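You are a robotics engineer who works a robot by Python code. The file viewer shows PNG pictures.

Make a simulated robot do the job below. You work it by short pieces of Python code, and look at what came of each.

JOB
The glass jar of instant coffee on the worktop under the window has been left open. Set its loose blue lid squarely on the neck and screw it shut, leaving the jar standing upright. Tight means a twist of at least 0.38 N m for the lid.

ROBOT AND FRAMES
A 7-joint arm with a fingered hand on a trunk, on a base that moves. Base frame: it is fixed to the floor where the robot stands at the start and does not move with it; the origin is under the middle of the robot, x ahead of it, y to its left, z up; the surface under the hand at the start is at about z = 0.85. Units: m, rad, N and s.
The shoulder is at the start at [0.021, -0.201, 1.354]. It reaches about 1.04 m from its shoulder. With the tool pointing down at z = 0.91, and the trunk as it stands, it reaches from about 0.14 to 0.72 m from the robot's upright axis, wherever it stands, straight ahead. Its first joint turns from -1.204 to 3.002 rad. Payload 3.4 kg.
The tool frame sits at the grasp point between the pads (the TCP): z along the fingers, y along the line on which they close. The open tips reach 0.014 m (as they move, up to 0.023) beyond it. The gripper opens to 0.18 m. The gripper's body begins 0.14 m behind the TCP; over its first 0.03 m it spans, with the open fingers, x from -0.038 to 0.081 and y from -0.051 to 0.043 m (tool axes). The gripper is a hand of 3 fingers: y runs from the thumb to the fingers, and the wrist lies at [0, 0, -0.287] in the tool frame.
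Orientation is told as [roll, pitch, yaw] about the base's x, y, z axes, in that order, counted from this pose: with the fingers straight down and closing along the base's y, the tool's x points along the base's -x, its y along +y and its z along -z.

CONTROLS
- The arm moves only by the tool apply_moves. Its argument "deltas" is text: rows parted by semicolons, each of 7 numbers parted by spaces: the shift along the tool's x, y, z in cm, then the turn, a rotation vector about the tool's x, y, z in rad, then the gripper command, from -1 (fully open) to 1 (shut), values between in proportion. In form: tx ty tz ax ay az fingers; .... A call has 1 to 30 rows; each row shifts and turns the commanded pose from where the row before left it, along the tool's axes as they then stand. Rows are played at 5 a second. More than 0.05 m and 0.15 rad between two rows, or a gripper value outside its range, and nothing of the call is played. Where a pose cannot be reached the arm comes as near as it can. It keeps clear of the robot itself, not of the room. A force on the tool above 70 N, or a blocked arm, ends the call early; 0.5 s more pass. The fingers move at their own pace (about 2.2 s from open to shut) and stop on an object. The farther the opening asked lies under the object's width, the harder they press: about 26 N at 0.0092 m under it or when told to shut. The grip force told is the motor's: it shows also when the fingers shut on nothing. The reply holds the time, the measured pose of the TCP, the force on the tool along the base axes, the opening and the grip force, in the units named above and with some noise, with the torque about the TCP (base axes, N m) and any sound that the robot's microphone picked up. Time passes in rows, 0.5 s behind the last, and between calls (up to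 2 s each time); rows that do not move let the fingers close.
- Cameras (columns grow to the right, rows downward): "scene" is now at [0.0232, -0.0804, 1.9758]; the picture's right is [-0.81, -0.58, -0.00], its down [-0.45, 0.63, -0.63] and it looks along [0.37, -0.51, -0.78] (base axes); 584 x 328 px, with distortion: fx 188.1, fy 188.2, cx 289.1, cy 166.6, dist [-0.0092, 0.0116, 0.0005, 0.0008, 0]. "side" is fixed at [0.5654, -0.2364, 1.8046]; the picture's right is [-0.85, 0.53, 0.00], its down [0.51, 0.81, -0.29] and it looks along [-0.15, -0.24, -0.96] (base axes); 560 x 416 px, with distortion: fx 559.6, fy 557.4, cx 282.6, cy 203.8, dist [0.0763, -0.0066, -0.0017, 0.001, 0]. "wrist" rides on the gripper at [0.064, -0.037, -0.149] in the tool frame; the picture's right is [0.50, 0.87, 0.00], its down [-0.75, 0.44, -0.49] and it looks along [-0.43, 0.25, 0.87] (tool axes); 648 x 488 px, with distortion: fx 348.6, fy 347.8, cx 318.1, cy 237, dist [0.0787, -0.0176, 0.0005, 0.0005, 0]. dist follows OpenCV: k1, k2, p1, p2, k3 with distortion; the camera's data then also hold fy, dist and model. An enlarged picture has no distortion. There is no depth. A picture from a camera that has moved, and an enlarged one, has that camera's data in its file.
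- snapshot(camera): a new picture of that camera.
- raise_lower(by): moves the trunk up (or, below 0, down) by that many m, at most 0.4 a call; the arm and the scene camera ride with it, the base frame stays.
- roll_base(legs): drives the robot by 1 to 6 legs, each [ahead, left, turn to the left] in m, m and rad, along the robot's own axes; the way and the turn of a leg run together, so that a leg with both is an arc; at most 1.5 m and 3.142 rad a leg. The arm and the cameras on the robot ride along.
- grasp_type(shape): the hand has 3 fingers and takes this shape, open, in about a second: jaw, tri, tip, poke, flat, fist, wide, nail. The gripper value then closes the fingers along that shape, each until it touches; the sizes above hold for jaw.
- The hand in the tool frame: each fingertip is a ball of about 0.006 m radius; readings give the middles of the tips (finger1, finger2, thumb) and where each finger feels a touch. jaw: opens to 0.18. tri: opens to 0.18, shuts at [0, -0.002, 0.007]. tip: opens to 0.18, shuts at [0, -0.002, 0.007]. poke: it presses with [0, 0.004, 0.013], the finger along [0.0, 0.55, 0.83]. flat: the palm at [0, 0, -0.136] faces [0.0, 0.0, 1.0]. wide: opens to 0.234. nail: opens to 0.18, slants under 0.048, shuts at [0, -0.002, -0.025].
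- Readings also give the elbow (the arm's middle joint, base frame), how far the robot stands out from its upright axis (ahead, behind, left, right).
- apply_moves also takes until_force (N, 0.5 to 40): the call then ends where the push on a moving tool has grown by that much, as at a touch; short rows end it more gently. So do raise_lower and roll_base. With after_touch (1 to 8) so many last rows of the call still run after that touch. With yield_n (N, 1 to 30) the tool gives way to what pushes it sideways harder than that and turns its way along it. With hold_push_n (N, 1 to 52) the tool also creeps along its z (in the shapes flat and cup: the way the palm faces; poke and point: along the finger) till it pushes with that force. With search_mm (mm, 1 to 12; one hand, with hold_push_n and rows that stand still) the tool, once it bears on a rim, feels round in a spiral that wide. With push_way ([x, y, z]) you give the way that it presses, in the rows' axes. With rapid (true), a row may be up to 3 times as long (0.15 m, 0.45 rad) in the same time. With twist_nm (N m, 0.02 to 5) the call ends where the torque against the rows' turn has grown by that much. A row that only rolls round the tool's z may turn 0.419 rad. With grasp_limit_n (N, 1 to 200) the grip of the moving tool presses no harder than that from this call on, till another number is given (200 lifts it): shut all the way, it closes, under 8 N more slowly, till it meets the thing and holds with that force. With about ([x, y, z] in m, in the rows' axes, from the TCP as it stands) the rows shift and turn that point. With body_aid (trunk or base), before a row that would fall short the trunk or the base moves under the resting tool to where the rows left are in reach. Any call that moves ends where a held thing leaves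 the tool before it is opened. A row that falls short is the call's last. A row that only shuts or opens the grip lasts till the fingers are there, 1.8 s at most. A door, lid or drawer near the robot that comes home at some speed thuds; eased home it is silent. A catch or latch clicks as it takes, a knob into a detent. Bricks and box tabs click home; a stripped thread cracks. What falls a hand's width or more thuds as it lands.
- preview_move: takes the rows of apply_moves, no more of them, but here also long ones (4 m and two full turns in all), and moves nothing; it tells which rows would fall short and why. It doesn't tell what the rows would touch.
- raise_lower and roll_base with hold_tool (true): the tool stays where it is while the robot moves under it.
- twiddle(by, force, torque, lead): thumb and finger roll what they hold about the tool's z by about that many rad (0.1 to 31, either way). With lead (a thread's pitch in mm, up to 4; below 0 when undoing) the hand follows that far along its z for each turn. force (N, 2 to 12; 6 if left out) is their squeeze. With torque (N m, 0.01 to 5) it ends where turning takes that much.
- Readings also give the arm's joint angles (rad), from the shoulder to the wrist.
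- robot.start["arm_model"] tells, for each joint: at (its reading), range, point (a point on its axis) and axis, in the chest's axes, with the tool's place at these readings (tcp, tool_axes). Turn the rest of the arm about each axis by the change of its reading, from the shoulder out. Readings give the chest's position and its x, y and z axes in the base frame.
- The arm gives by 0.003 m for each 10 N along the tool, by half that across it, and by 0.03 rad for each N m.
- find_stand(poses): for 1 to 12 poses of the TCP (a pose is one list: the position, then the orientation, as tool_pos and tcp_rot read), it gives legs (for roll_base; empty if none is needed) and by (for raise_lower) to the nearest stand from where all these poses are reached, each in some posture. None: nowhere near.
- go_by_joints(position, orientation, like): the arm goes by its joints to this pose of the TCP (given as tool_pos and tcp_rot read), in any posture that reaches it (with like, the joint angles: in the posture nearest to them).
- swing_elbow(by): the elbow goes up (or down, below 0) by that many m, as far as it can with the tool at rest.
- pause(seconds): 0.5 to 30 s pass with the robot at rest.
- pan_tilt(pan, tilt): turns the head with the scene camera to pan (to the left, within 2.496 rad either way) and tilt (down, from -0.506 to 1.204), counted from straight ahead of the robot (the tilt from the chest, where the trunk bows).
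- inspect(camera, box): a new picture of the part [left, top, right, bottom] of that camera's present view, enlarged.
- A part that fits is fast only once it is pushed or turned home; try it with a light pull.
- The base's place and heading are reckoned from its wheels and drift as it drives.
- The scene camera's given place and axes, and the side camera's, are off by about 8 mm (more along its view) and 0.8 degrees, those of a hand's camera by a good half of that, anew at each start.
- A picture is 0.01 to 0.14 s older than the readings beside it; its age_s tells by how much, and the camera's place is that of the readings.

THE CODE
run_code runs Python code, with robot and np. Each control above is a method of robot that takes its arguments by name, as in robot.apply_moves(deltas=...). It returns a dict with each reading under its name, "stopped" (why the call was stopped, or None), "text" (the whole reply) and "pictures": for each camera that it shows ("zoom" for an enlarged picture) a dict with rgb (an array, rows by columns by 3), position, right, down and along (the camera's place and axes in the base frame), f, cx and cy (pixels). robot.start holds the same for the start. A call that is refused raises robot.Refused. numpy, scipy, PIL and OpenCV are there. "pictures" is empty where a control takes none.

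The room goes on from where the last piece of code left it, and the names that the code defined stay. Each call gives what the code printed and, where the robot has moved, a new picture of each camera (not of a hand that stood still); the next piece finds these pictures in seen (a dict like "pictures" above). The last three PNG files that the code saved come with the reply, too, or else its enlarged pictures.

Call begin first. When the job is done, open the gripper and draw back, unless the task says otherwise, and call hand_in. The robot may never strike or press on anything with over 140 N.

Request:
begin()

```text
The code runs in /workdir/runs/start0.
t: 0.0
tool_pos: [0.3074, -0.5706, 1.1373]
tcp_rot: [-0.001, 0.001, 0.0]
force: [0.0, -0.8, 0.5]
moment: [0.01, -0.02, 0.0]
grip_width: 0.1797
finger_force: 0.0
shape: jaw
fingertips: [[0.0832, 0.048, 0.007], [-0.0832, 0.0487, 0.0071], [0.0006, -0.0956, 0.0071]]
joint angles: [1.061, 1.885, -1.018, 1.782, -1.415, 1.597, 1.513]
elbow: [-0.0508, -0.5742, 1.4159]
trunk travel left (down, up): [-0.459, 0.083]
robot x, y, heading: [-0.0011, -0.0005, 0.002]
stands out: [0.398, 0.258, 0.239, 0.683]
chest position: [0.0019, -0.0098, 1.3528]
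chest axes: [[1.0, 0.0, -0.0044], [0.0, 1.0, 0.0066], [0.0044, -0.0066, 1.0]]
head pan, tilt: [-0.948, 0.885]
at 0 s; pictures: scene, wrist, side
```

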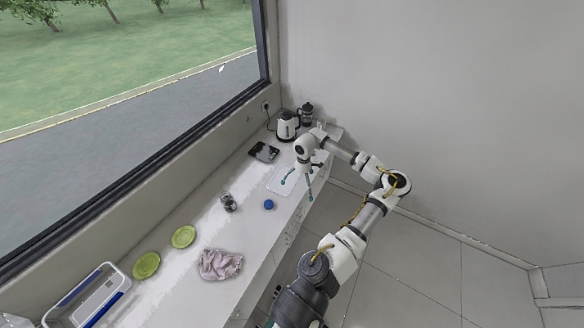

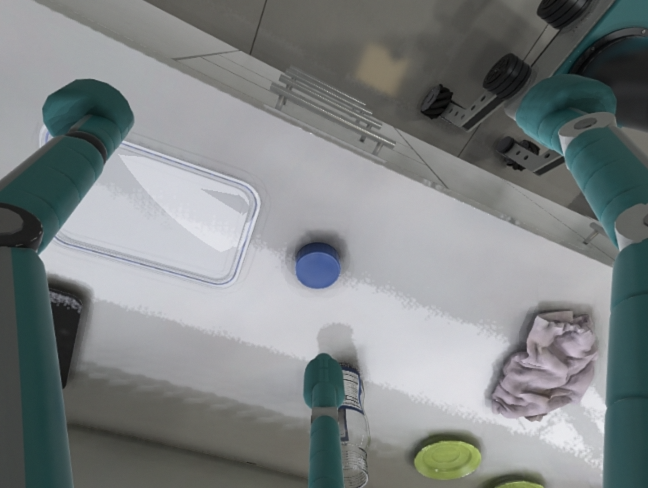

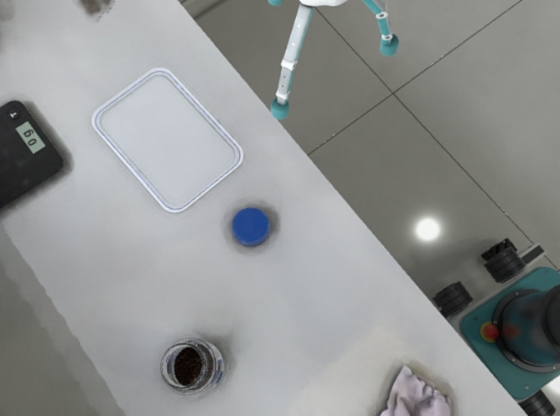

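```python
print(robot.start.keys())
print(robot.start['arm_model'])
for k,v in robot.start['pictures'].items():
    print(k,{a:b for a,b in v.items() if a!='rgb'})
from PIL import Image
def save(p,name): Image.fromarray(p['rgb']).save(name)
a=robot.inspect(camera='side',box=[140,310,260,410]); save(a['pictures']['zoom'],'a.png')
print({k:v for k,v in a['pictures']['zoom'].items() if k!='rgb'})
b=robot.inspect(camera='side',box=[200,185,300,265]); save(b['pictures']['zoom'],'b.png')
c=robot.inspect(camera='scene',box=[205,175,290,230]); save(c['pictures']['zoom'],'c.png')
```

```text
dict_keys(['stopped', 'text', 't', 'tool_pos', 'tcp_rot', 'force', 'moment', 'grip_width', 'finger_force', 'shape', 'fingertips', 'joint angles', 'elbow', 'trunk travel left (down, up)', 'robot x, y, heading', 'stands out', 'chest position', 'chest axes', 'head pan, tilt', 'pictures', 'arm_model'])
{'at': [1.06186, 1.88443, -1.01788, 1.78198, -1.41616, 1.59785, 1.51285], 'range': [[-1.15192, 2.96706], [-0.40143, 2.56563], [-2.56563, 2.56563], [0.03491, 2.51327], [-2.86234, 2.86234], [-2.00713, 2.00713], [-3.00197, 3.00197]], 'point': [[0.019, -0.1171, 0.0014], [0.019, -0.192, 0.0019], [-0.0121, -0.3017, 0.0199], [-0.0538, -0.5661, 0.0642], [0.0576, -0.6042, 0.0732], [0.3024, -0.5517, 0.0802], [0.3027, -0.5525, 0.0252]], 'axis': [[0.0, -1.0, 0.0066], [-0.4865, -0.0058, -0.8737], [-0.2696, -0.9502, 0.1564], [-0.0223, 0.1685, 0.9854], [0.9978, -0.0571, 0.0324], [0.0576, 0.9983, -0.0131], [0.0046, -0.0134, -0.9999]], 'slides': [False, False, False, False, False, False, False], 'tcp': [0.3037, -0.5556, -0.207], 'tool_axes': [[-1.0, -0.0005, -0.0046], [-0.0004, 0.9999, -0.0134], [0.0046, -0.0134, -0.9999]]}
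scene {'position': array([ 0.0232, -0.0804,  1.9758]), 'right': array([-0.8119, -0.5838, -0.0032]), 'down': array([-0.4524,  0.6326, -0.6286]), 'along': array([ 0.369 , -0.5089, -0.7777]), 'f': 188.1, 'cx': 289.1, 'cy': 166.6, 'fy': 188.2, 'dist': array([-0.0092,  0.0116,  0.0005,  0.0008,  0.    ]), 'model': 'radial', 'age_s': 0.043}
wrist {'position': array([ 0.2405, -0.6081,  1.2857]), 'right': array([-5.003e-01,  8.658e-01, -3.000e-04]), 'down': array([0.7538, 0.4358, 0.4918]), 'along': array([ 0.426 ,  0.2459, -0.8706]), 'f': 348.6, 'cx': 318.1, 'cy': 237.0, 'fy': 347.8, 'dist': array([ 0.0787, -0.0176,  0.0005,  0.0005,  0.    ]), 'model': 'radial', 'age_s': 0.043}
side {'position': array([ 0.5654, -0.2364,  1.8046]), 'right': array([-0.8463,  0.5327,  0.    ]), 'down': array([ 0.5103,  0.8107, -0.2869]), 'along': array([-0.1528, -0.2428, -0.958 ]), 'f': 559.6, 'cx': 282.6, 'cy': 203.8, 'fy': 557.4, 'dist': array([ 0.0763, -0.0066, -0.0017,  0.001 ,  0.    ]), 'model': 'radial', 'age_s': 0.036}
{'position': array([ 0.5654, -0.2364,  1.8046]), 'right': array([-0.8463,  0.5327,  0.    ]), 'down': array([ 0.5103,  0.8107, -0.2869]), 'along': array([-0.1528, -0.2428, -0.958 ]), 'f': 2332.4, 'cx': 622.2, 'cy': -442.1, 'age_s': 0.036}
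at 0 s; pictures: a.png, b.png, c.png
```

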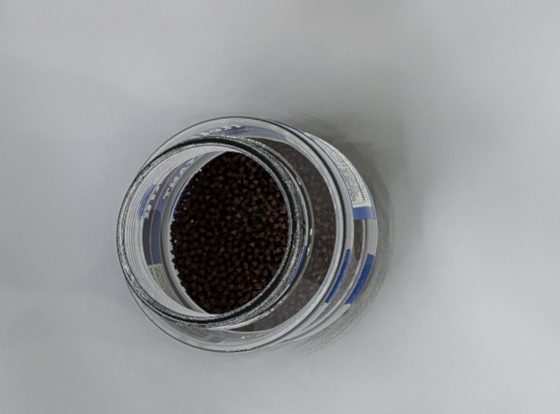

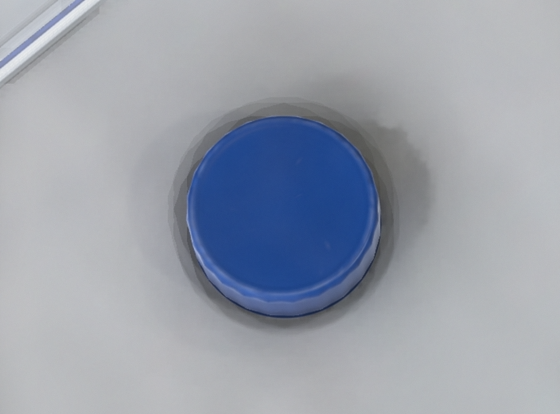

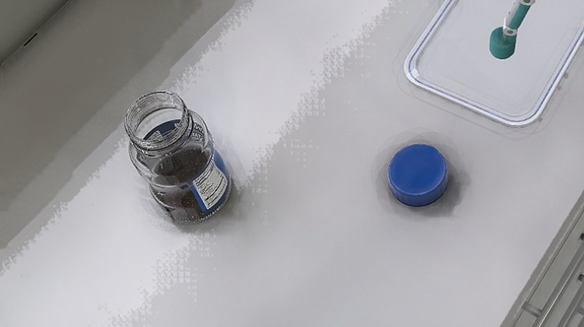

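```python
import cv2
from scipy.spatial.transform import Rotation as Rot
np.set_printoptions(precision=4,suppress=True)
def ray(p,u,v):
    fy=p.get('fy',p['f'])
    if 'dist' in p:
        K=np.array([[p['f'],0,p['cx']],[0,fy,p['cy']],[0,0,1]])
        x,y=cv2.undistortPoints(np.array([[[u,v]]],float),K,np.array(p['dist']))[0,0]
    else:
        x,y=(u-p['cx'])/p['f'],(v-p['cy'])/fy
    d=x*p['right']+y*p['down']+p['along']
    return np.array(p['position']),d/np.linalg.norm(d)
def onz(p,u,v,z):
    o,d=ray(p,u,v); return o+d*(z-o[2])/d[2]
def tri(rs):
    A=np.zeros((3,3));B=np.zeros(3)
    for o,d in rs:
        M=np.eye(3)-np.outer(d,d);A+=M;B+=M@o
    x=np.linalg.solve(A,B)
    return x,[np.linalg.norm(np.cross(x-o,d)) for o,d in rs]
def proj(p,X):
    X=np.atleast_2d(X)-p['position']
    c=np.stack([X@p['right'],X@p['down'],X@p['along']],1)
    fy=p.get('fy',p['f'])
    K=np.array([[p['f'],0,p['cx']],[0,fy,p['cy']],[0,0,1]],float)
    return cv2.projectPoints(c,np.zeros(3),np.zeros(3),K,np.array(p.get('dist',np.zeros(5)),float))[0][:,0]
A_,B_,C_=a['pictures']['zoom'],b['pictures']['zoom'],c['pictures']['zoom']
W0=robot.start['pictures']['wrist']
print('lid',tri([ray(B_,283,206),ray(C_,417,169),ray(W0,317.5,269)]))
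print('lid',tri([ray(B_,283,206),ray(W0,317.5,269)]))
print('neck',tri([ray(A_,207,233),ray(C_,156,117)]))
for z in (0.85,0.87,0.89):
    print(z,onz(B_,187,206,z),onz(B_,379,206,z),np.linalg.norm(onz(B_,187,206,z)-onz(B_,379,206,z)))
for z in (0.97,1.0,1.03):
    print(z,onz(A_,207,233,z),np.linalg.norm(onz(A_,117,233,z)-onz(A_,297,233,z)))
d=robot.inspect(camera='wrist',box=[270,225,370,305]); save(d['pictures']['zoom'],'a.png')
e=robot.inspect(camera='wrist',box=[260,340,440,488]); save(e['pictures']['zoom'],'b.png')
f=robot.inspect(camera='scene',box=[130,90,380,300]); save(f['pictures']['zoom'],'c.png')
```

```text
lid (array([ 0.4807, -0.4697,  0.8784]), [np.float64(0.0034113463114600544), np.float64(0.006985000232318988), np.float64(0.004120919091303071)])
lid (array([ 0.4842, -0.4681,  0.88  ]), [np.float64(0.00022687757359906804), np.float64(0.00022687757359913765)])
neck (array([ 0.678 , -0.3191,  0.9946]), [np.float64(0.0026159316930488294), np.float64(0.0026159316930487475)])
0.85 [ 0.5092 -0.4929  0.85  ] [ 0.4537 -0.458   0.85  ] 0.06561233586453241
0.87 [ 0.5104 -0.4876  0.87  ] [ 0.456  -0.4533  0.87  ] 0.06423767976010059
0.89 [ 0.5115 -0.4822  0.89  ] [ 0.4583 -0.4487  0.89  ] 0.06286302365566873
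0.97 [ 0.6821 -0.319   0.97  ] 0.06186973428863764
1.0 [ 0.6779 -0.316   1.    ] 0.059645804227938956
1.03 [ 0.6737 -0.313   1.03  ] 0.05742187416724014
at 0 s; pictures: a.png, b.png, c.png
```

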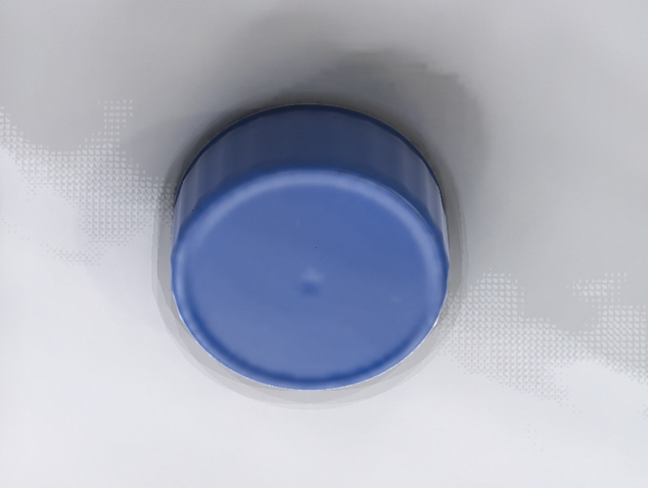

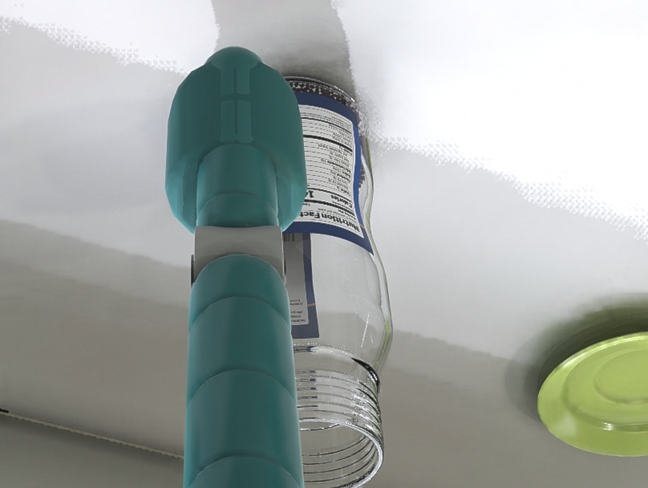

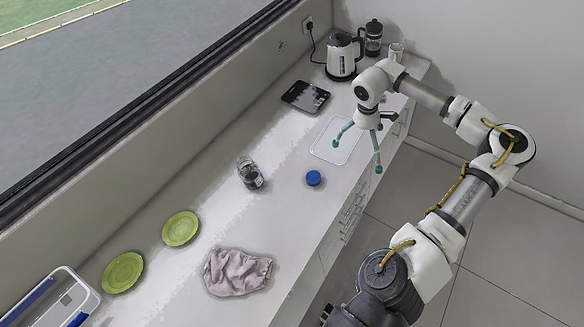

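```python
R0=np.diag([-1.,1,-1])
def Rof(rpy): return Rot.from_euler('xyz',rpy).as_matrix()@R0
def rpy(R): return Rot.from_matrix(R@R0.T).as_euler('xyz')
last=robot.start
GRIP=-1.0
def show(r,keys=('t','tool_pos','tcp_rot','force','moment','grip_width','finger_force','joint angles','stopped')):
    print(' | '.join(f"{k}: {r.get(k)}" for k in keys))
def rows_to(p,R,g,step=0.03,astep=0.12,cur=None,nmin=1):
    cur=cur or last
    p0=np.array(cur['tool_pos']);Rc=Rof(cur['tcp_rot'])
    rv=Rot.from_matrix(Rc.T@R).as_rotvec()
    dp=np.array(p)-p0
    n=max(nmin,int(np.ceil(np.linalg.norm(dp)/step)),int(np.ceil(np.linalg.norm(rv)/astep)))
    rows=[]
    for i in range(n):
        t=Rc.T@dp/n*100
        rows.append([*t,*(rv/n),g])
        Rc=Rc@Rot.from_rotvec(rv/n).as_matrix()
    return rows
def txt(rows): return '; '.join(' '.join(f'{x:.5f}' for x in r) for r in rows)
def play(rows,**kw):
    global last,GRIP
    last=robot.apply_moves(deltas=txt(rows),**kw); GRIP=rows[-1][6]
    return last
def goto(p,yaw=0,g=None,step=0.03,astep=0.12,R=None,**kw):
    g=GRIP if g is None else g
    R=Rof([0,0,yaw]) if R is None else R
    rows=rows_to(p,R,g,step,astep)
    for i in range(0,len(rows),30):
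        r=play(rows[i:i+30],**kw)
        if r['stopped']: print('STOP',r['stopped']);break
    return r
print(robot.preview_move(deltas=txt(rows_to([0.678,-0.319,1.10],Rof([0,0,0]),-1)))['text'])
print(robot.find_stand(poses=[[0.678,-0.319,z,0,0,y] for z in (0.97,1.1) for y in (-2,0,2)]+[[0.484,-0.468,0.86,0,0,0]])['text'])
r=robot.grasp_type(shape='tri'); last=r; print(r['text'])
r=goto([0.42,-0.50,1.08],0); print(r['text'])
```

```text
every row is in reach
fingertips at the last pose, as now bent (base frame): [[0.592, -0.269, 1.093], [0.758, -0.269, 1.093], [0.675, -0.413, 1.094]]
legs: [[0.0, -0.075, 0.0], [0.0, 0.0, 0.262]]
by: -0.1
t: 0.9
tool_pos: [0.307, -0.571, 1.1372]
tcp_rot: [-0.001, 0.002, 0.0]
force: [0.4, -0.5, 0.5]
moment: [0.03, -0.01, -0.03]
grip_width: 0.1797
finger_force: 0.1
shape: tri
fingertips: [[0.0832, 0.048, 0.007], [-0.0832, 0.0487, 0.0071], [0.0006, -0.0956, 0.0071]]
joint angles: [1.061, 1.885, -1.019, 1.78, -1.415, 1.597, 1.511]
elbow: [-0.0524, -0.5775, 1.4142]
trunk travel left (down, up): [-0.459, 0.083]
robot x, y, heading: [-0.0011, -0.0005, 0.002]
stands out: [0.398, 0.258, 0.239, 0.684]
chest position: [0.0019, -0.0098, 1.3528]
chest axes: [[1.0, 0.0, -0.0044], [0.0, 1.0, 0.0066], [0.0044, -0.0066, 1.0]]
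head pan, tilt: [-0.948, 0.885]
t: 3.2
tool_pos: [0.4187, -0.497, 1.0791]
tcp_rot: [-0.001, 0.002, 0.0]
force: [-0.3, 0.3, 0.1]
moment: [0.01, 0.0, -0.01]
grip_width: 0.1797
finger_force: 0.1
shape: tri
fingertips: [[0.0832, 0.048, 0.007], [-0.0832, 0.0487, 0.0071], [0.0006, -0.0956, 0.0071]]
joint angles: [1.016, 1.506, -0.935, 1.693, -1.6, 1.653, 1.744]
elbow: [0.0741, -0.5821, 1.344]
joints allow a turn about the tool's z of: [1.222, -4.712]
trunk travel left (down, up): [-0.459, 0.083]
robot x, y, heading: [-0.0011, -0.0005, 0.002]
stands out: [0.511, 0.257, 0.239, 0.653]
chest position: [0.0046, -0.0088, 1.3528]
chest axes: [[1.0, 0.0001, -0.0054], [-0.0001, 1.0, 0.0064], [0.0054, -0.0064, 1.0]]
head pan, tilt: [-0.948, 0.885]
at 3 s; pictures: scene, wrist, side
```

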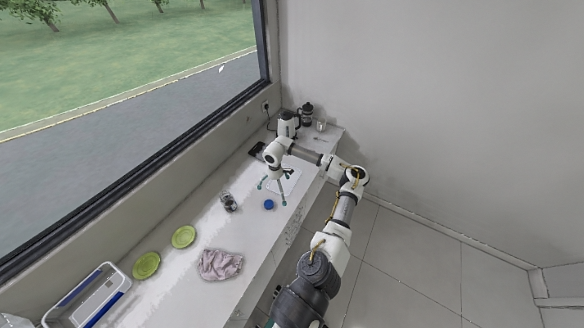

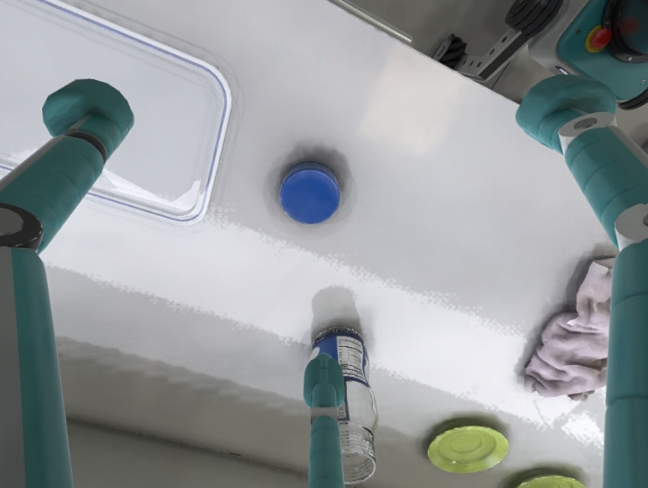

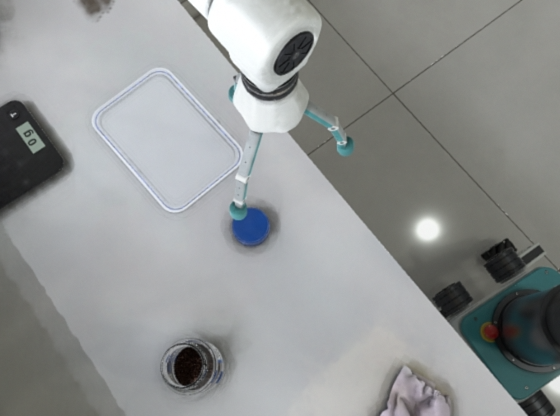

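```python
views=[]
def zoom_at(X,half=50,cam='wrist',asp=None):
    s=robot.snapshot(camera=cam)['pictures'][cam]
    u,v=proj(s,X)[0]
    H,W=s['rgb'].shape[:2]
    hw=half;hh=half*H/W
    if asp is None: hw=half*W/H;hh=half
    box=[max(0,u-hw),max(0,v-hh),min(W,u+hw),min(H,v+hh)]
    z=robot.inspect(camera=cam,box=[int(round(x)) for x in box])
    return z['pictures']['zoom'],z
LID=np.array([0.484,-0.468,0.88])
z,zr=zoom_at(LID,45); print(zr['text']); print(zr.keys())
views.append((z,dict(last)))
r=play([[0,0,0,0,0,0,0.25]]*3); print(r['text'])
z2,_=zoom_at(np.array(r['tool_pos'])+[0,0,0.03],30,'scene'); save(z2,'a.png')
z2,_=zoom_at(np.array(r['tool_pos'])+[0,0,0.03],70,'side'); save(z2,'b.png')
save(z,'c.png')
```

```text
5.42 times; it has an f, cx and cy of its own
dict_keys(['stopped', 'text', '5.42 times; it has an f, cx and cy of its own', 'pictures'])
t: 5.6
tool_pos: [0.4186, -0.4969, 1.0792]
tcp_rot: [-0.001, 0.002, 0.0]
force: [-1.0, -0.6, 0.5]
mean force: [0.18, -0.03, 0.08]
moment: [0.02, 0.01, 0.0]
grip_width: 0.0667
finger_force: 0.0
shape: tri
fingertips: [[0.0346, 0.0204, 0.0071], [-0.0347, 0.02, 0.007], [-0.0002, -0.0397, 0.0075]]
joint angles: [1.016, 1.506, -0.935, 1.693, -1.6, 1.653, 1.744]
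elbow: [0.0741, -0.5821, 1.344]
joints allow a turn about the tool's z of: [1.222, -4.712]
trunk travel left (down, up): [-0.459, 0.083]
robot x, y, heading: [-0.0011, -0.0005, 0.002]
stands out: [0.492, 0.257, 0.239, 0.653]
chest position: [0.0045, -0.0088, 1.3528]
chest axes: [[1.0, 0.0, -0.0053], [0.0, 1.0, 0.0064], [0.0053, -0.0064, 1.0]]
head pan, tilt: [-0.948, 0.885]
at 6 s; pictures: scene, wrist, side, a.png, b.png, c.png
```

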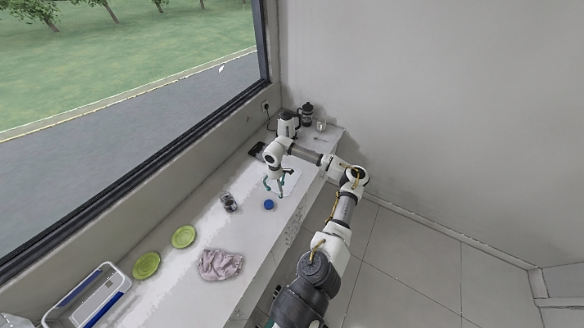

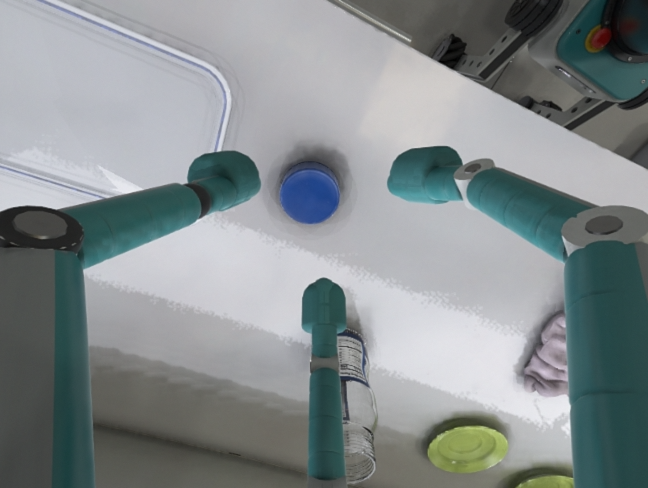

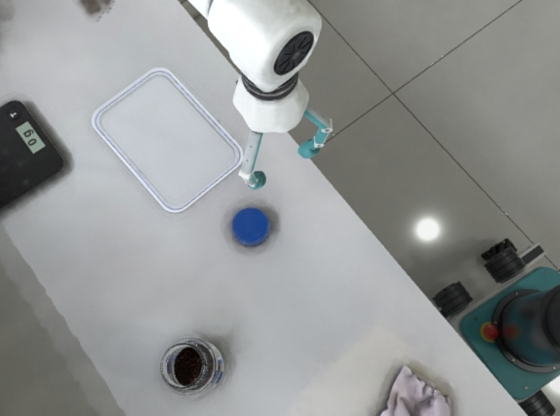

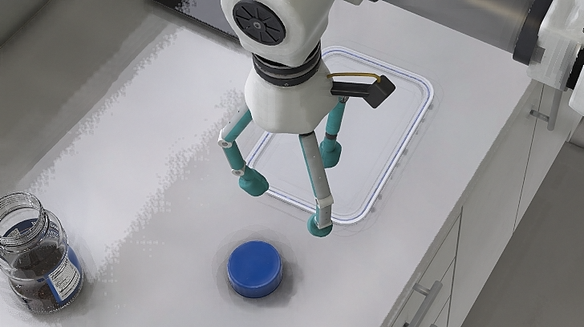

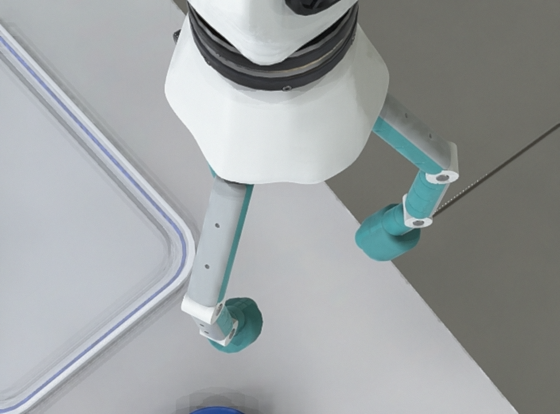

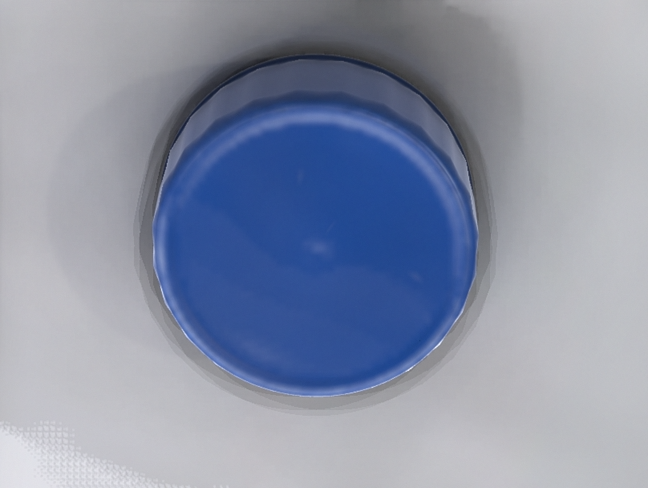

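```python
views[0]=(views[0][0],views[0][1])
views.append((d['pictures']['zoom'],dict(robot.start)))
def rollto(yaw_delta,g=None,astep=0.3,**kw):
    g=GRIP if g is None else g
    n=int(np.ceil(abs(yaw_delta)/astep))
    return play([[0,0,0,0,0,-yaw_delta/n,g]]*n,**kw)
def settle(n=2): return play([[0,0,0,0,0,0,GRIP]]*n)
goto([0.484,-0.468,0.96],0,g=-0.2)
ims=[]
for i in range(4):
    if i: rollto(1.45)
    r=settle(); show(r)
    z,_=zoom_at(LID,70); views.append((z,dict(r))); ims.append(z['rgb'])
Image.fromarray(np.vstack([np.hstack(ims[:2]),np.hstack(ims[2:])])).save('a.png')
```

```text
t: 7.8 | tool_pos: [0.482, -0.469, 0.9617] | tcp_rot: [0.003, -0.003, 0.002] | force: [0.8, 0.0, 0.7] | moment: [0.01, -0.02, 0.0] | grip_width: 0.1093 | finger_force: 0.1 | joint angles: [0.956, 1.29, -1.049, 1.517, -1.735, 1.48, 1.761] | stopped: None
t: 9.9 | tool_pos: [0.4848, -0.4686, 0.9612] | tcp_rot: [0.0, -0.004, 1.451] | force: [-0.1, 0.3, -0.8] | moment: [0.0, -0.01, 0.01] | grip_width: 0.1093 | finger_force: 0.0 | joint angles: [0.962, 1.286, -1.054, 1.511, -1.731, 1.485, 0.307] | stopped: None
t: 12.2 | tool_pos: [0.4849, -0.469, 0.9626] | tcp_rot: [-0.003, -0.001, 2.899] | force: [0.5, 0.4, -0.4] | moment: [0.0, -0.03, 0.0] | grip_width: 0.1093 | finger_force: 0.0 | joint angles: [1.025, 1.295, -1.133, 1.511, -1.712, 1.468, -1.136] | stopped: None
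t: 14.3 | tool_pos: [0.4842, -0.47, 0.963] | tcp_rot: [0.003, 0.002, -1.929] | force: [0.2, 0.5, 0.1] | moment: [-0.01, -0.01, 0.0] | grip_width: 0.1093 | finger_force: 0.0 | joint angles: [1.023, 1.297, -1.129, 1.517, -1.714, 1.466, -2.588] | stopped: None
at 14 s; pictures: scene, wrist, side, a.png
```

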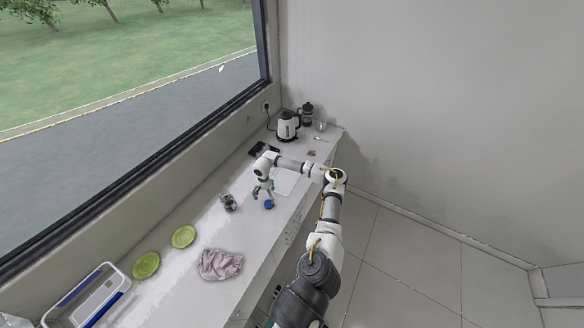

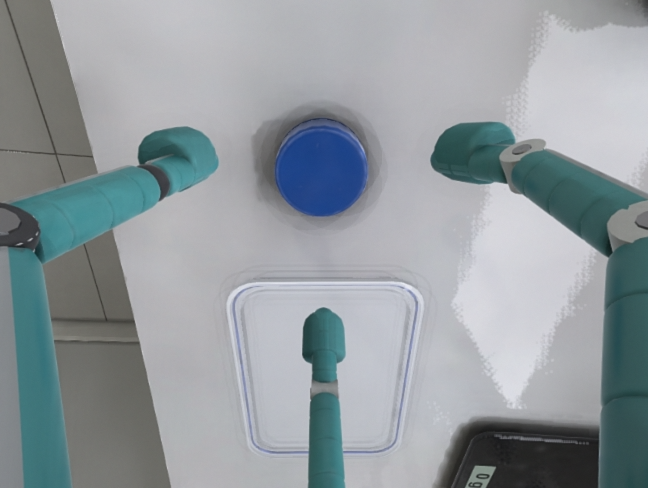

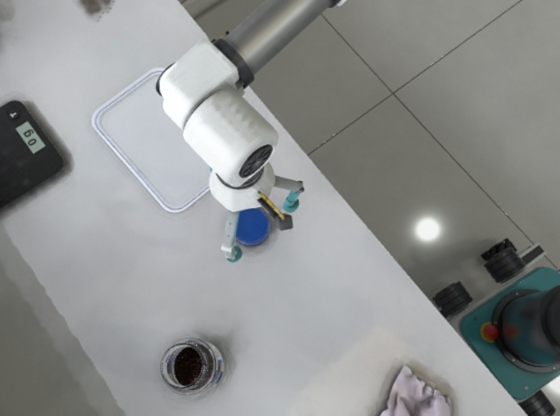

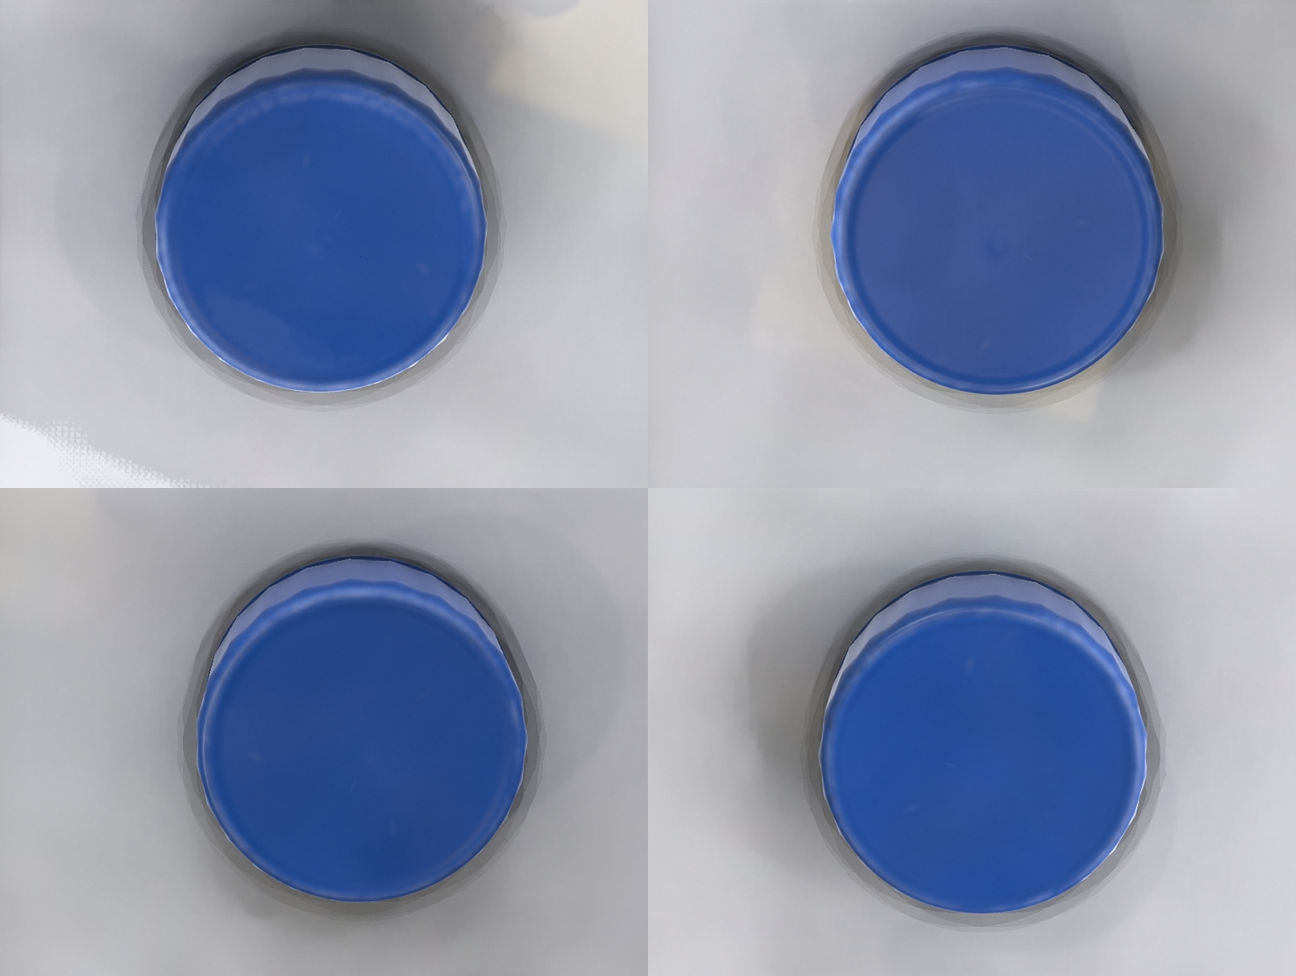

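```python
from scipy.optimize import least_squares
def lidmask(rgb):
    x=rgb.astype(float)
    m=((x[...,2]-x[...,0])>18).astype(np.uint8)
    m=cv2.morphologyEx(m,cv2.MORPH_OPEN,np.ones((3,3),np.uint8))
    n,l,s,_=cv2.connectedComponentsWithStats(m)
    k=1+np.argmax(s[1:,4]); 
    return np.argwhere(l==k)[:,::-1].astype(float)
ang=np.linspace(0,2*np.pi,36,endpoint=False); DIRS=np.stack([np.cos(ang),np.sin(ang)],1)
sup=[(lidmask(v[0]['rgb'])@DIRS.T).max(0) for v in views]
def corr(p,cc):
    M=np.stack([p['right'],p['down'],p['along']],1)
    M2=M@Rot.from_rotvec(cc[3:6]).as_matrix()
    q=dict(p); q['position']=p['position']+M@cc[:3]; q['right'],q['down'],q['along']=M2.T
    return q
th=np.linspace(0,2*np.pi,120,endpoint=False)
def circ(x,y,z,r): return np.stack([x+r*np.cos(th),y+r*np.sin(th),z+0*th],1)
def res(w):
    out=[]
    for (p,_),s in zip(views,sup):
        q=corr(p,w[5:])
        P=proj(q,np.vstack([circ(w[0],w[1],w[2],w[4]),circ(w[0],w[1],w[3],w[4])]))
        dist=np.linalg.norm(p['position']-w[:3])
        out.append(((P@DIRS.T).max(0)-s)/p['f']*dist/0.001)
    out.append(w[5:8]/0.004); out.append(w[8:11]/0.008)
    return np.concatenate(out)
sol=least_squares(res,[0.484,-0.468,0.88,0.85,0.032,0,0,0,0,0,0],x_scale=0.001)
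print(sol.x,np.sqrt(np.mean(sol.fun**2)))
print([np.sqrt(np.mean(sol.fun[i*36:(i+1)*36]**2)).round(2) for i in range(len(views))])
print(np.sqrt(np.diag(np.linalg.inv(sol.jac.T@sol.jac))))
CC=sol.x[5:]
```

```text
[ 0.4837 -0.4725  0.8838  0.8596  0.0323 -0.0051 -0.0001 -0.0022  0.0048
  0.0054  0.0174] 0.42188600342831994
[np.float64(0.44), np.float64(0.23), np.float64(0.48), np.float64(0.55), np.float64(0.29), np.float64(0.18)]
[0.0001 0.0001 0.0046 0.0045 0.0003 0.0007 0.002  0.0035 0.0023 0.0018
 0.0046]
at 14 s; pictures: none, as the robot has not moved
```

```python
NECK=np.array([0.678,-0.321,0.995])
goto([0.484,-0.47,1.08],-1.929)
goto([0.678,-0.321,1.08],-1.929)
jviews=[];ims=[]
for i in range(3):
    if i: rollto(-2.0)
    r=settle(); show(r)
    z,_=zoom_at(NECK,80); jviews.append((z,dict(r))); ims.append(z['rgb']); save(z,f'j{i}.png')
print(r['text'])
```

```text
t: 18.4 | tool_pos: [0.6752, -0.3204, 1.0806] | tcp_rot: [-0.001, -0.003, -1.929] | force: [-0.7, -0.2, 0.0] | moment: [-0.01, -0.01, -0.01] | grip_width: 0.1094 | finger_force: 0.0 | joint angles: [1.408, 0.686, -1.134, 0.958, -1.878, 1.763, -2.569] | stopped: None
t: 21.0 | tool_pos: [0.6737, -0.3208, 1.0795] | tcp_rot: [0.006, -0.004, 2.353] | force: [-0.8, -0.5, 0.9] | moment: [0.01, 0.01, 0.02] | grip_width: 0.1094 | finger_force: 0.0 | joint angles: [1.356, 0.667, -1.005, 0.956, -1.972, 1.813, -0.59] | stopped: None
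t: 24.4 | tool_pos: [0.674, -0.3214, 1.0799] | tcp_rot: [-0.001, 0.003, 0.352] | force: [-0.5, 0.2, 0.8] | moment: [0.01, 0.02, 0.01] | grip_width: 0.1094 | finger_force: 0.0 | joint angles: [1.276, 0.635, -0.829, 0.976, -2.11, 1.873, 1.384] | stopped: None
t: 24.4
tool_pos: [0.674, -0.3214, 1.0799]
tcp_rot: [-0.001, 0.003, 0.352]
force: [-0.5, 0.2, 0.8]
mean force: [0.29, 0.07, -0.09]
moment: [0.01, 0.02, 0.01]
grip_width: 0.1094
finger_force: 0.0
shape: tri
fingertips: [[0.0524, 0.0297, 0.0081], [-0.0525, 0.0306, 0.0077], [-0.0002, -0.0601, 0.0064]]
joint angles: [1.276, 0.635, -0.829, 0.976, -2.11, 1.873, 1.384]
elbow: [0.3354, -0.4088, 1.2821]
joints allow a turn about the tool's z of: [1.745, -4.363]
trunk travel left (down, up): [-0.459, 0.083]
robot x, y, heading: [-0.0011, -0.0005, 0.002]
stands out: [0.735, 0.256, 0.239, 0.499]
chest position: [0.0056, -0.0063, 1.3565]
chest axes: [[1.0, 0.0, -0.0069], [0.0, 1.0, 0.0047], [0.0069, -0.0047, 1.0]]
head pan, tilt: [-0.948, 0.885]
at 24 s; pictures: scene, wrist, side, j0.png, j1.png, j2.png
```

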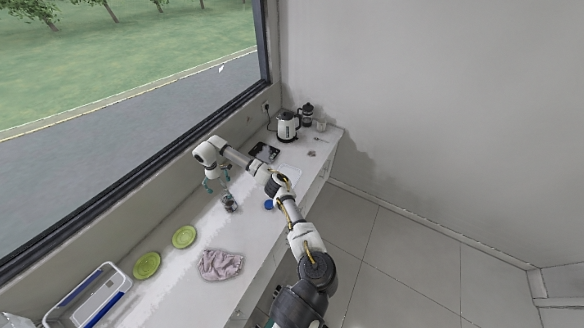

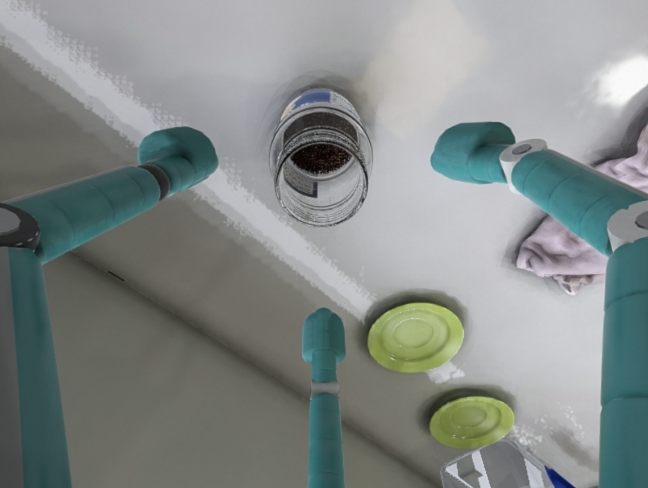

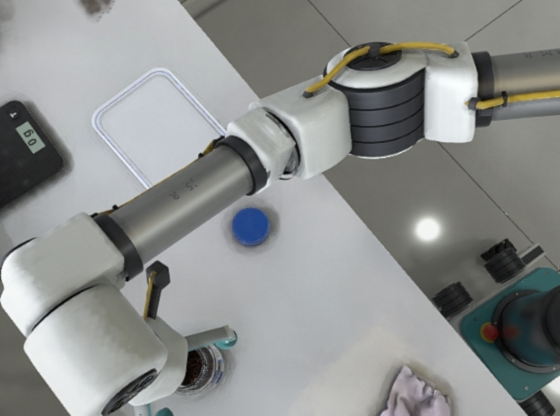

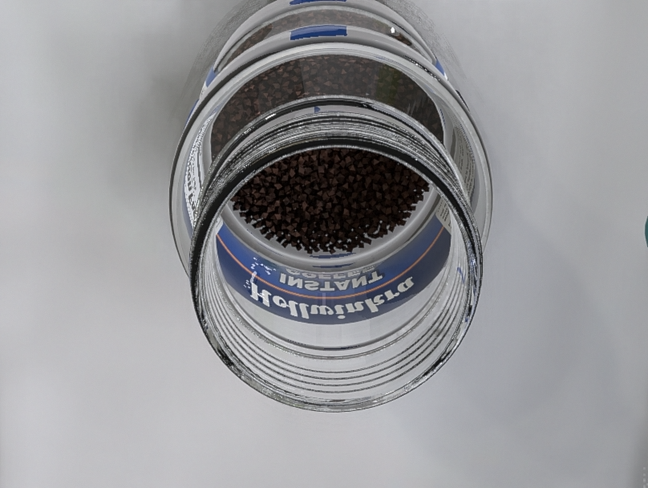

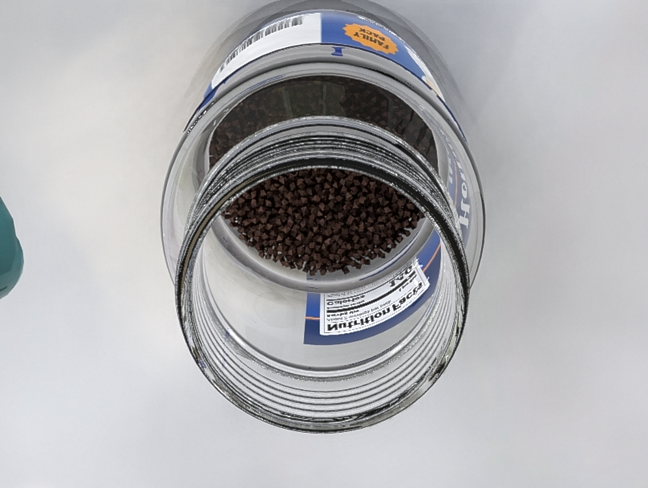

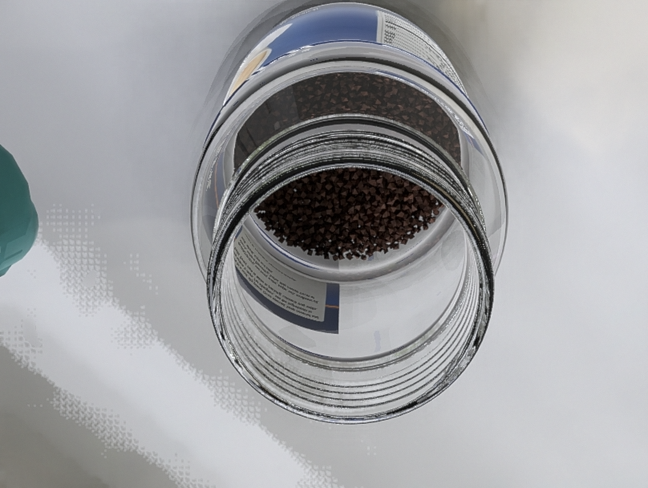

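```python
pts=[[(190,275),(481,275),(336,412),(230,372),(440,372),(336,137)],
     [(175,295),(470,295),(320,433),(215,392),(428,392),(322,156)],
     [(206,290),(494,290),(350,424),(245,383),(455,381),(350,155)]]
def resj(w):
    out=[]
    for (p,_),P in zip(jviews,pts):
        q=corr(p,CC)
        for k,(u,v) in enumerate(P):
            X=onz(q,u,v,w[2]); out.append((np.hypot(X[0]-w[0],X[1]-w[1])-w[3])*1000)
    return np.array(out)
sj=least_squares(resj,[0.678,-0.32,1.0,0.03],x_scale=0.001); print(sj.x,sj.fun.round(2))
ims=[]
for p,_ in jviews:
    im=p['rgb'].copy()
    for u,v in proj(corr(p,CC),circ(*sj.x)): cv2.circle(im,(int(round(u)),int(round(v))),1,(255,0,0),-1)
    ims.append(im)
Image.fromarray(np.hstack(ims)).save('a.png')
```

```text
[ 0.6766 -0.3183  1.0245  0.0294] [ 0.32 -0.38  0.1   0.58  0.47 -0.85  1.44 -1.03 -0.24  1.34 -0.73 -0.46
  0.67 -0.2  -0.85  0.03 -0.66  0.47]
at 24 s; pictures: a.png
```

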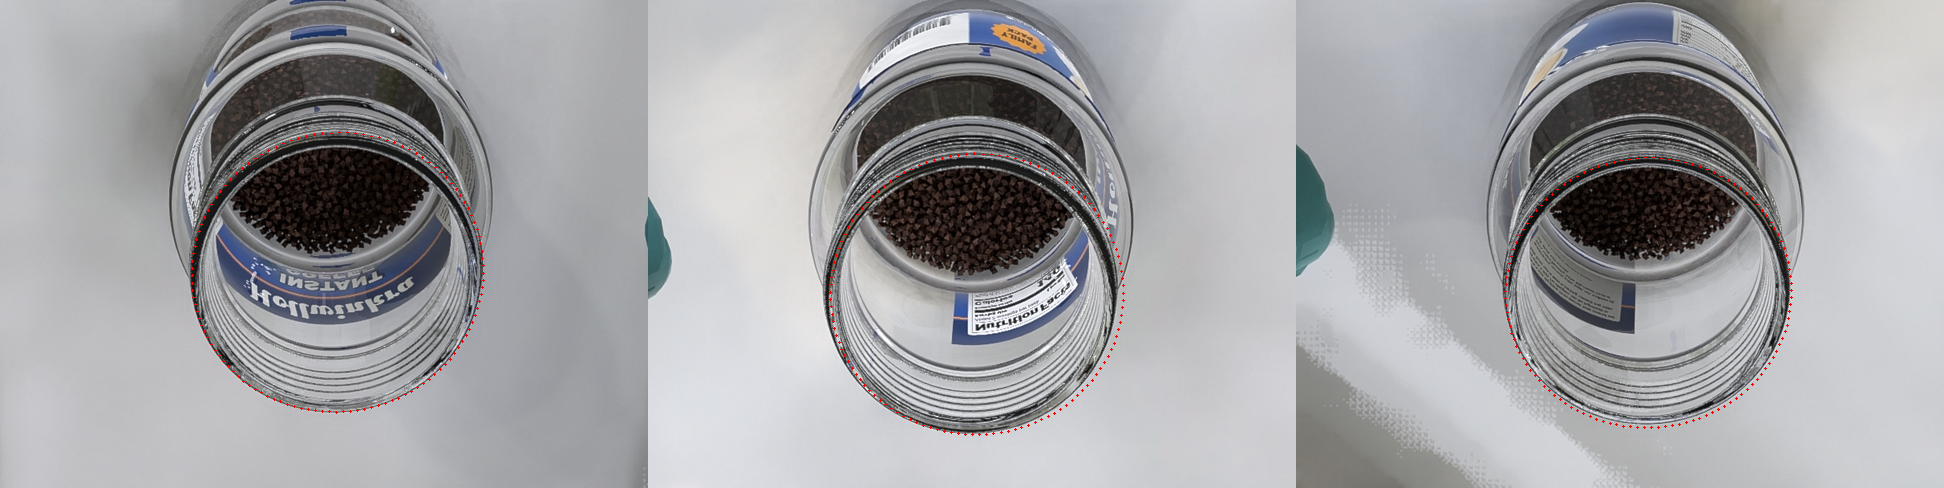

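```python
NECK=np.array([0.6766,-0.3183,1.022]); LID=np.array([0.4837,-0.4725,0.882])
goto([0.484,-0.4725,1.08],0.352)
rollto(3.9)
YAW=last['tcp_rot'][2]; print(YAW)
goto([0.4837,-0.4725,0.91],YAW,g=-0.05); show(settle())
goto([0.4837,-0.4725,0.885],YAW,step=0.01); show(settle())
r=goto([0.4837,-0.4725,0.858],YAW,step=0.002,until_force=3); print(r['text'])
```

```text
-2.032
t: 33.2 | tool_pos: [0.4833, -0.4723, 0.9111] | tcp_rot: [-0.002, 0.002, -2.031] | force: [-0.1, -0.7, 0.0] | moment: [-0.01, 0.02, 0.0] | grip_width: 0.0943 | finger_force: 0.0 | joint angles: [0.857, 1.25, -1.037, 1.454, -1.768, 1.395, -2.517] | stopped: None
t: 34.8 | tool_pos: [0.4849, -0.4719, 0.8843] | tcp_rot: [-0.002, 0.002, -2.031] | force: [-0.3, 0.9, 0.3] | moment: [0.0, 0.0, -0.01] | grip_width: 0.0943 | finger_force: 0.1 | joint angles: [0.829, 1.22, -1.049, 1.419, -1.782, 1.349, -2.524] | stopped: None
STOP stopped in row 13: the force on the tool changed by as much as was asked; the commanded pose now lies on the row's line, as far along as the tool got
t: 38.0
tool_pos: [0.4838, -0.4712, 0.8644]
tcp_rot: [0.0, 0.002, -2.031]
force: [-0.5, 1.0, 2.1]
moment: [-0.04, -0.01, 0.01]
grip_width: 0.0937
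finger_force: 0.1
shape: tri
fingertips: [[0.0471, 0.0259, 0.0075], [-0.0466, 0.0269, 0.0074], [-0.0005, -0.0534, 0.0067]]
touch: [[0.0484, 0.0294, 0.0141], [-0.0483, 0.0275, 0.0142], -]
joint angles: [0.803, 1.204, -1.058, 1.393, -1.791, 1.311, -2.532]
elbow: [0.1479, -0.5491, 1.2521]
joints allow a turn about the tool's z of: [5.585, -0.349]
trunk travel left (down, up): [-0.462, 0.08]
robot x, y, heading: [-0.0012, -0.0005, 0.002]
stands out: [0.559, 0.257, 0.239, 0.629]
chest position: [0.0033, -0.0078, 1.3553]
chest axes: [[1.0, 0.0, -0.0053], [0.0, 1.0, 0.0056], [0.0053, -0.0056, 1.0]]
head pan, tilt: [-0.948, 0.885]
stopped in row 13: the force on the tool changed by as much as was asked; the commanded pose now lies on the row's line, as far along as the tool got
at 38 s; pictures: scene, wrist, side
```

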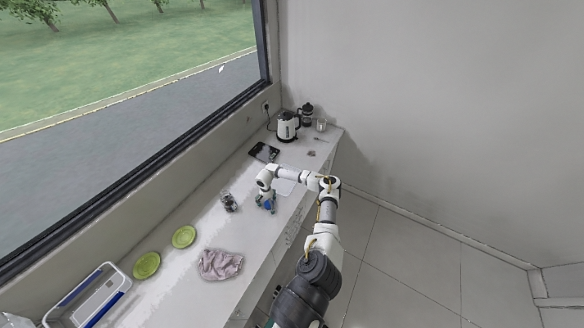

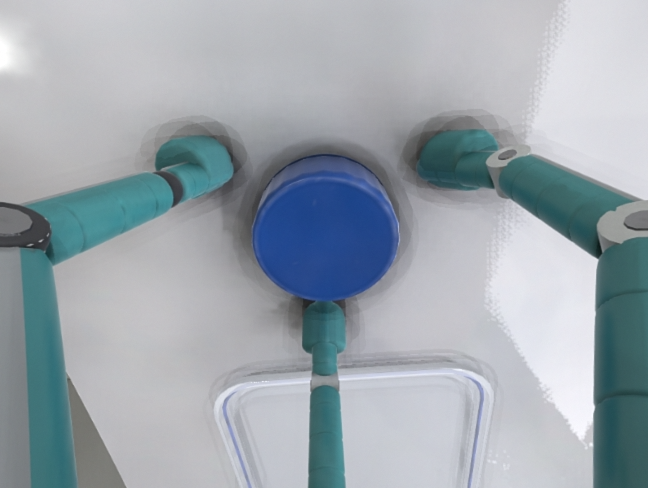

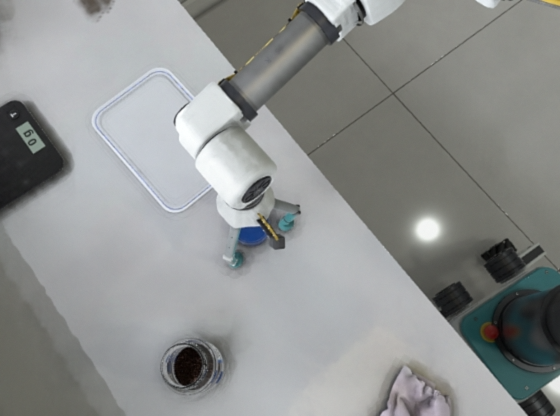

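```python
goto([0.4837,-0.4725,0.870],YAW,step=0.003); r=settle(); show(r)
def res2(w): return np.concatenate([res(w),[(w[3]-0.8503)/0.0002]])
sol=least_squares(res2,sol.x,x_scale=0.001); print(sol.x,np.sqrt(np.mean(sol.fun**2))); CC=sol.x[5:]
sj=least_squares(resj,[0.678,-0.32,1.0,0.03],x_scale=0.001); print(sj.x,sj.fun.round(2))
r=play([[0,0,0,0,0,0,0.15]]*2); show(r)
r=play([[0,0,0,0,0,0,1.0]]*4,grasp_limit_n=10); print(r['text'])
z2,_=zoom_at(LID,25,'scene'); save(z2,'a.png')
z2,_=zoom_at(LID,130,'wrist'); save(z2,'b.png')
```

```text
t: 39.5 | tool_pos: [0.484, -0.4735, 0.8705] | tcp_rot: [0.003, -0.002, -2.031] | force: [-0.4, 0.2, -0.2] | moment: [0.01, -0.02, 0.0] | grip_width: 0.0938 | finger_force: 0.2 | joint angles: [0.808, 1.213, -1.056, 1.408, -1.794, 1.319, -2.524] | stopped: None
[ 0.4837 -0.4725  0.8745  0.8503  0.0325 -0.0052 -0.0039  0.0042  0.0066
  0.0055  0.0175] 0.44364105688329736
[ 0.6766 -0.3183  1.0157  0.0296] [ 0.35 -0.39  0.09  0.59  0.46 -0.86  1.47 -1.04 -0.25  1.35 -0.74 -0.47
  0.7  -0.21 -0.87  0.04 -0.68  0.45]
t: 41.1 | tool_pos: [0.484, -0.4734, 0.8705] | tcp_rot: [0.003, -0.002, -2.031] | force: [0.2, -0.4, 0.2] | moment: [0.0, 0.03, 0.0] | grip_width: 0.077 | finger_force: 0.0 | joint angles: [0.808, 1.213, -1.056, 1.408, -1.794, 1.319, -2.524] | stopped: None
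t: 42.9
tool_pos: [0.484, -0.4734, 0.8705]
tcp_rot: [0.003, -0.002, -2.031]
force: [0.3, 0.5, -0.3]
mean force: [-0.2, -0.04, -0.05]
moment: [-0.01, 0.0, 0.0]
grip_width: 0.0607
finger_force: 9.8
shape: tri
fingertips: [[0.0323, 0.0177, 0.0064], [-0.0315, 0.0176, 0.0069], [0.0001, -0.0348, 0.0059]]
touch: [[0.0296, 0.0165, 0.0078], [-0.0274, 0.0166, 0.0066], [0.0002, -0.0317, 0.0051]]
joint angles: [0.808, 1.213, -1.056, 1.408, -1.794, 1.319, -2.524]
elbow: [0.1479, -0.5525, 1.2556]
joints allow a turn about the tool's z of: [5.585, -0.349]
trunk travel left (down, up): [-0.462, 0.08]
robot x, y, heading: [-0.0011, -0.0005, 0.002]
stands out: [0.554, 0.257, 0.239, 0.631]
chest position: [0.0035, -0.0087, 1.3561]
chest axes: [[1.0, 0.0, -0.0056], [0.0, 1.0, 0.0061], [0.0056, -0.0061, 1.0]]
head pan, tilt: [-0.948, 0.885]
at 43 s; pictures: scene, wrist, side, a.png, b.png
```

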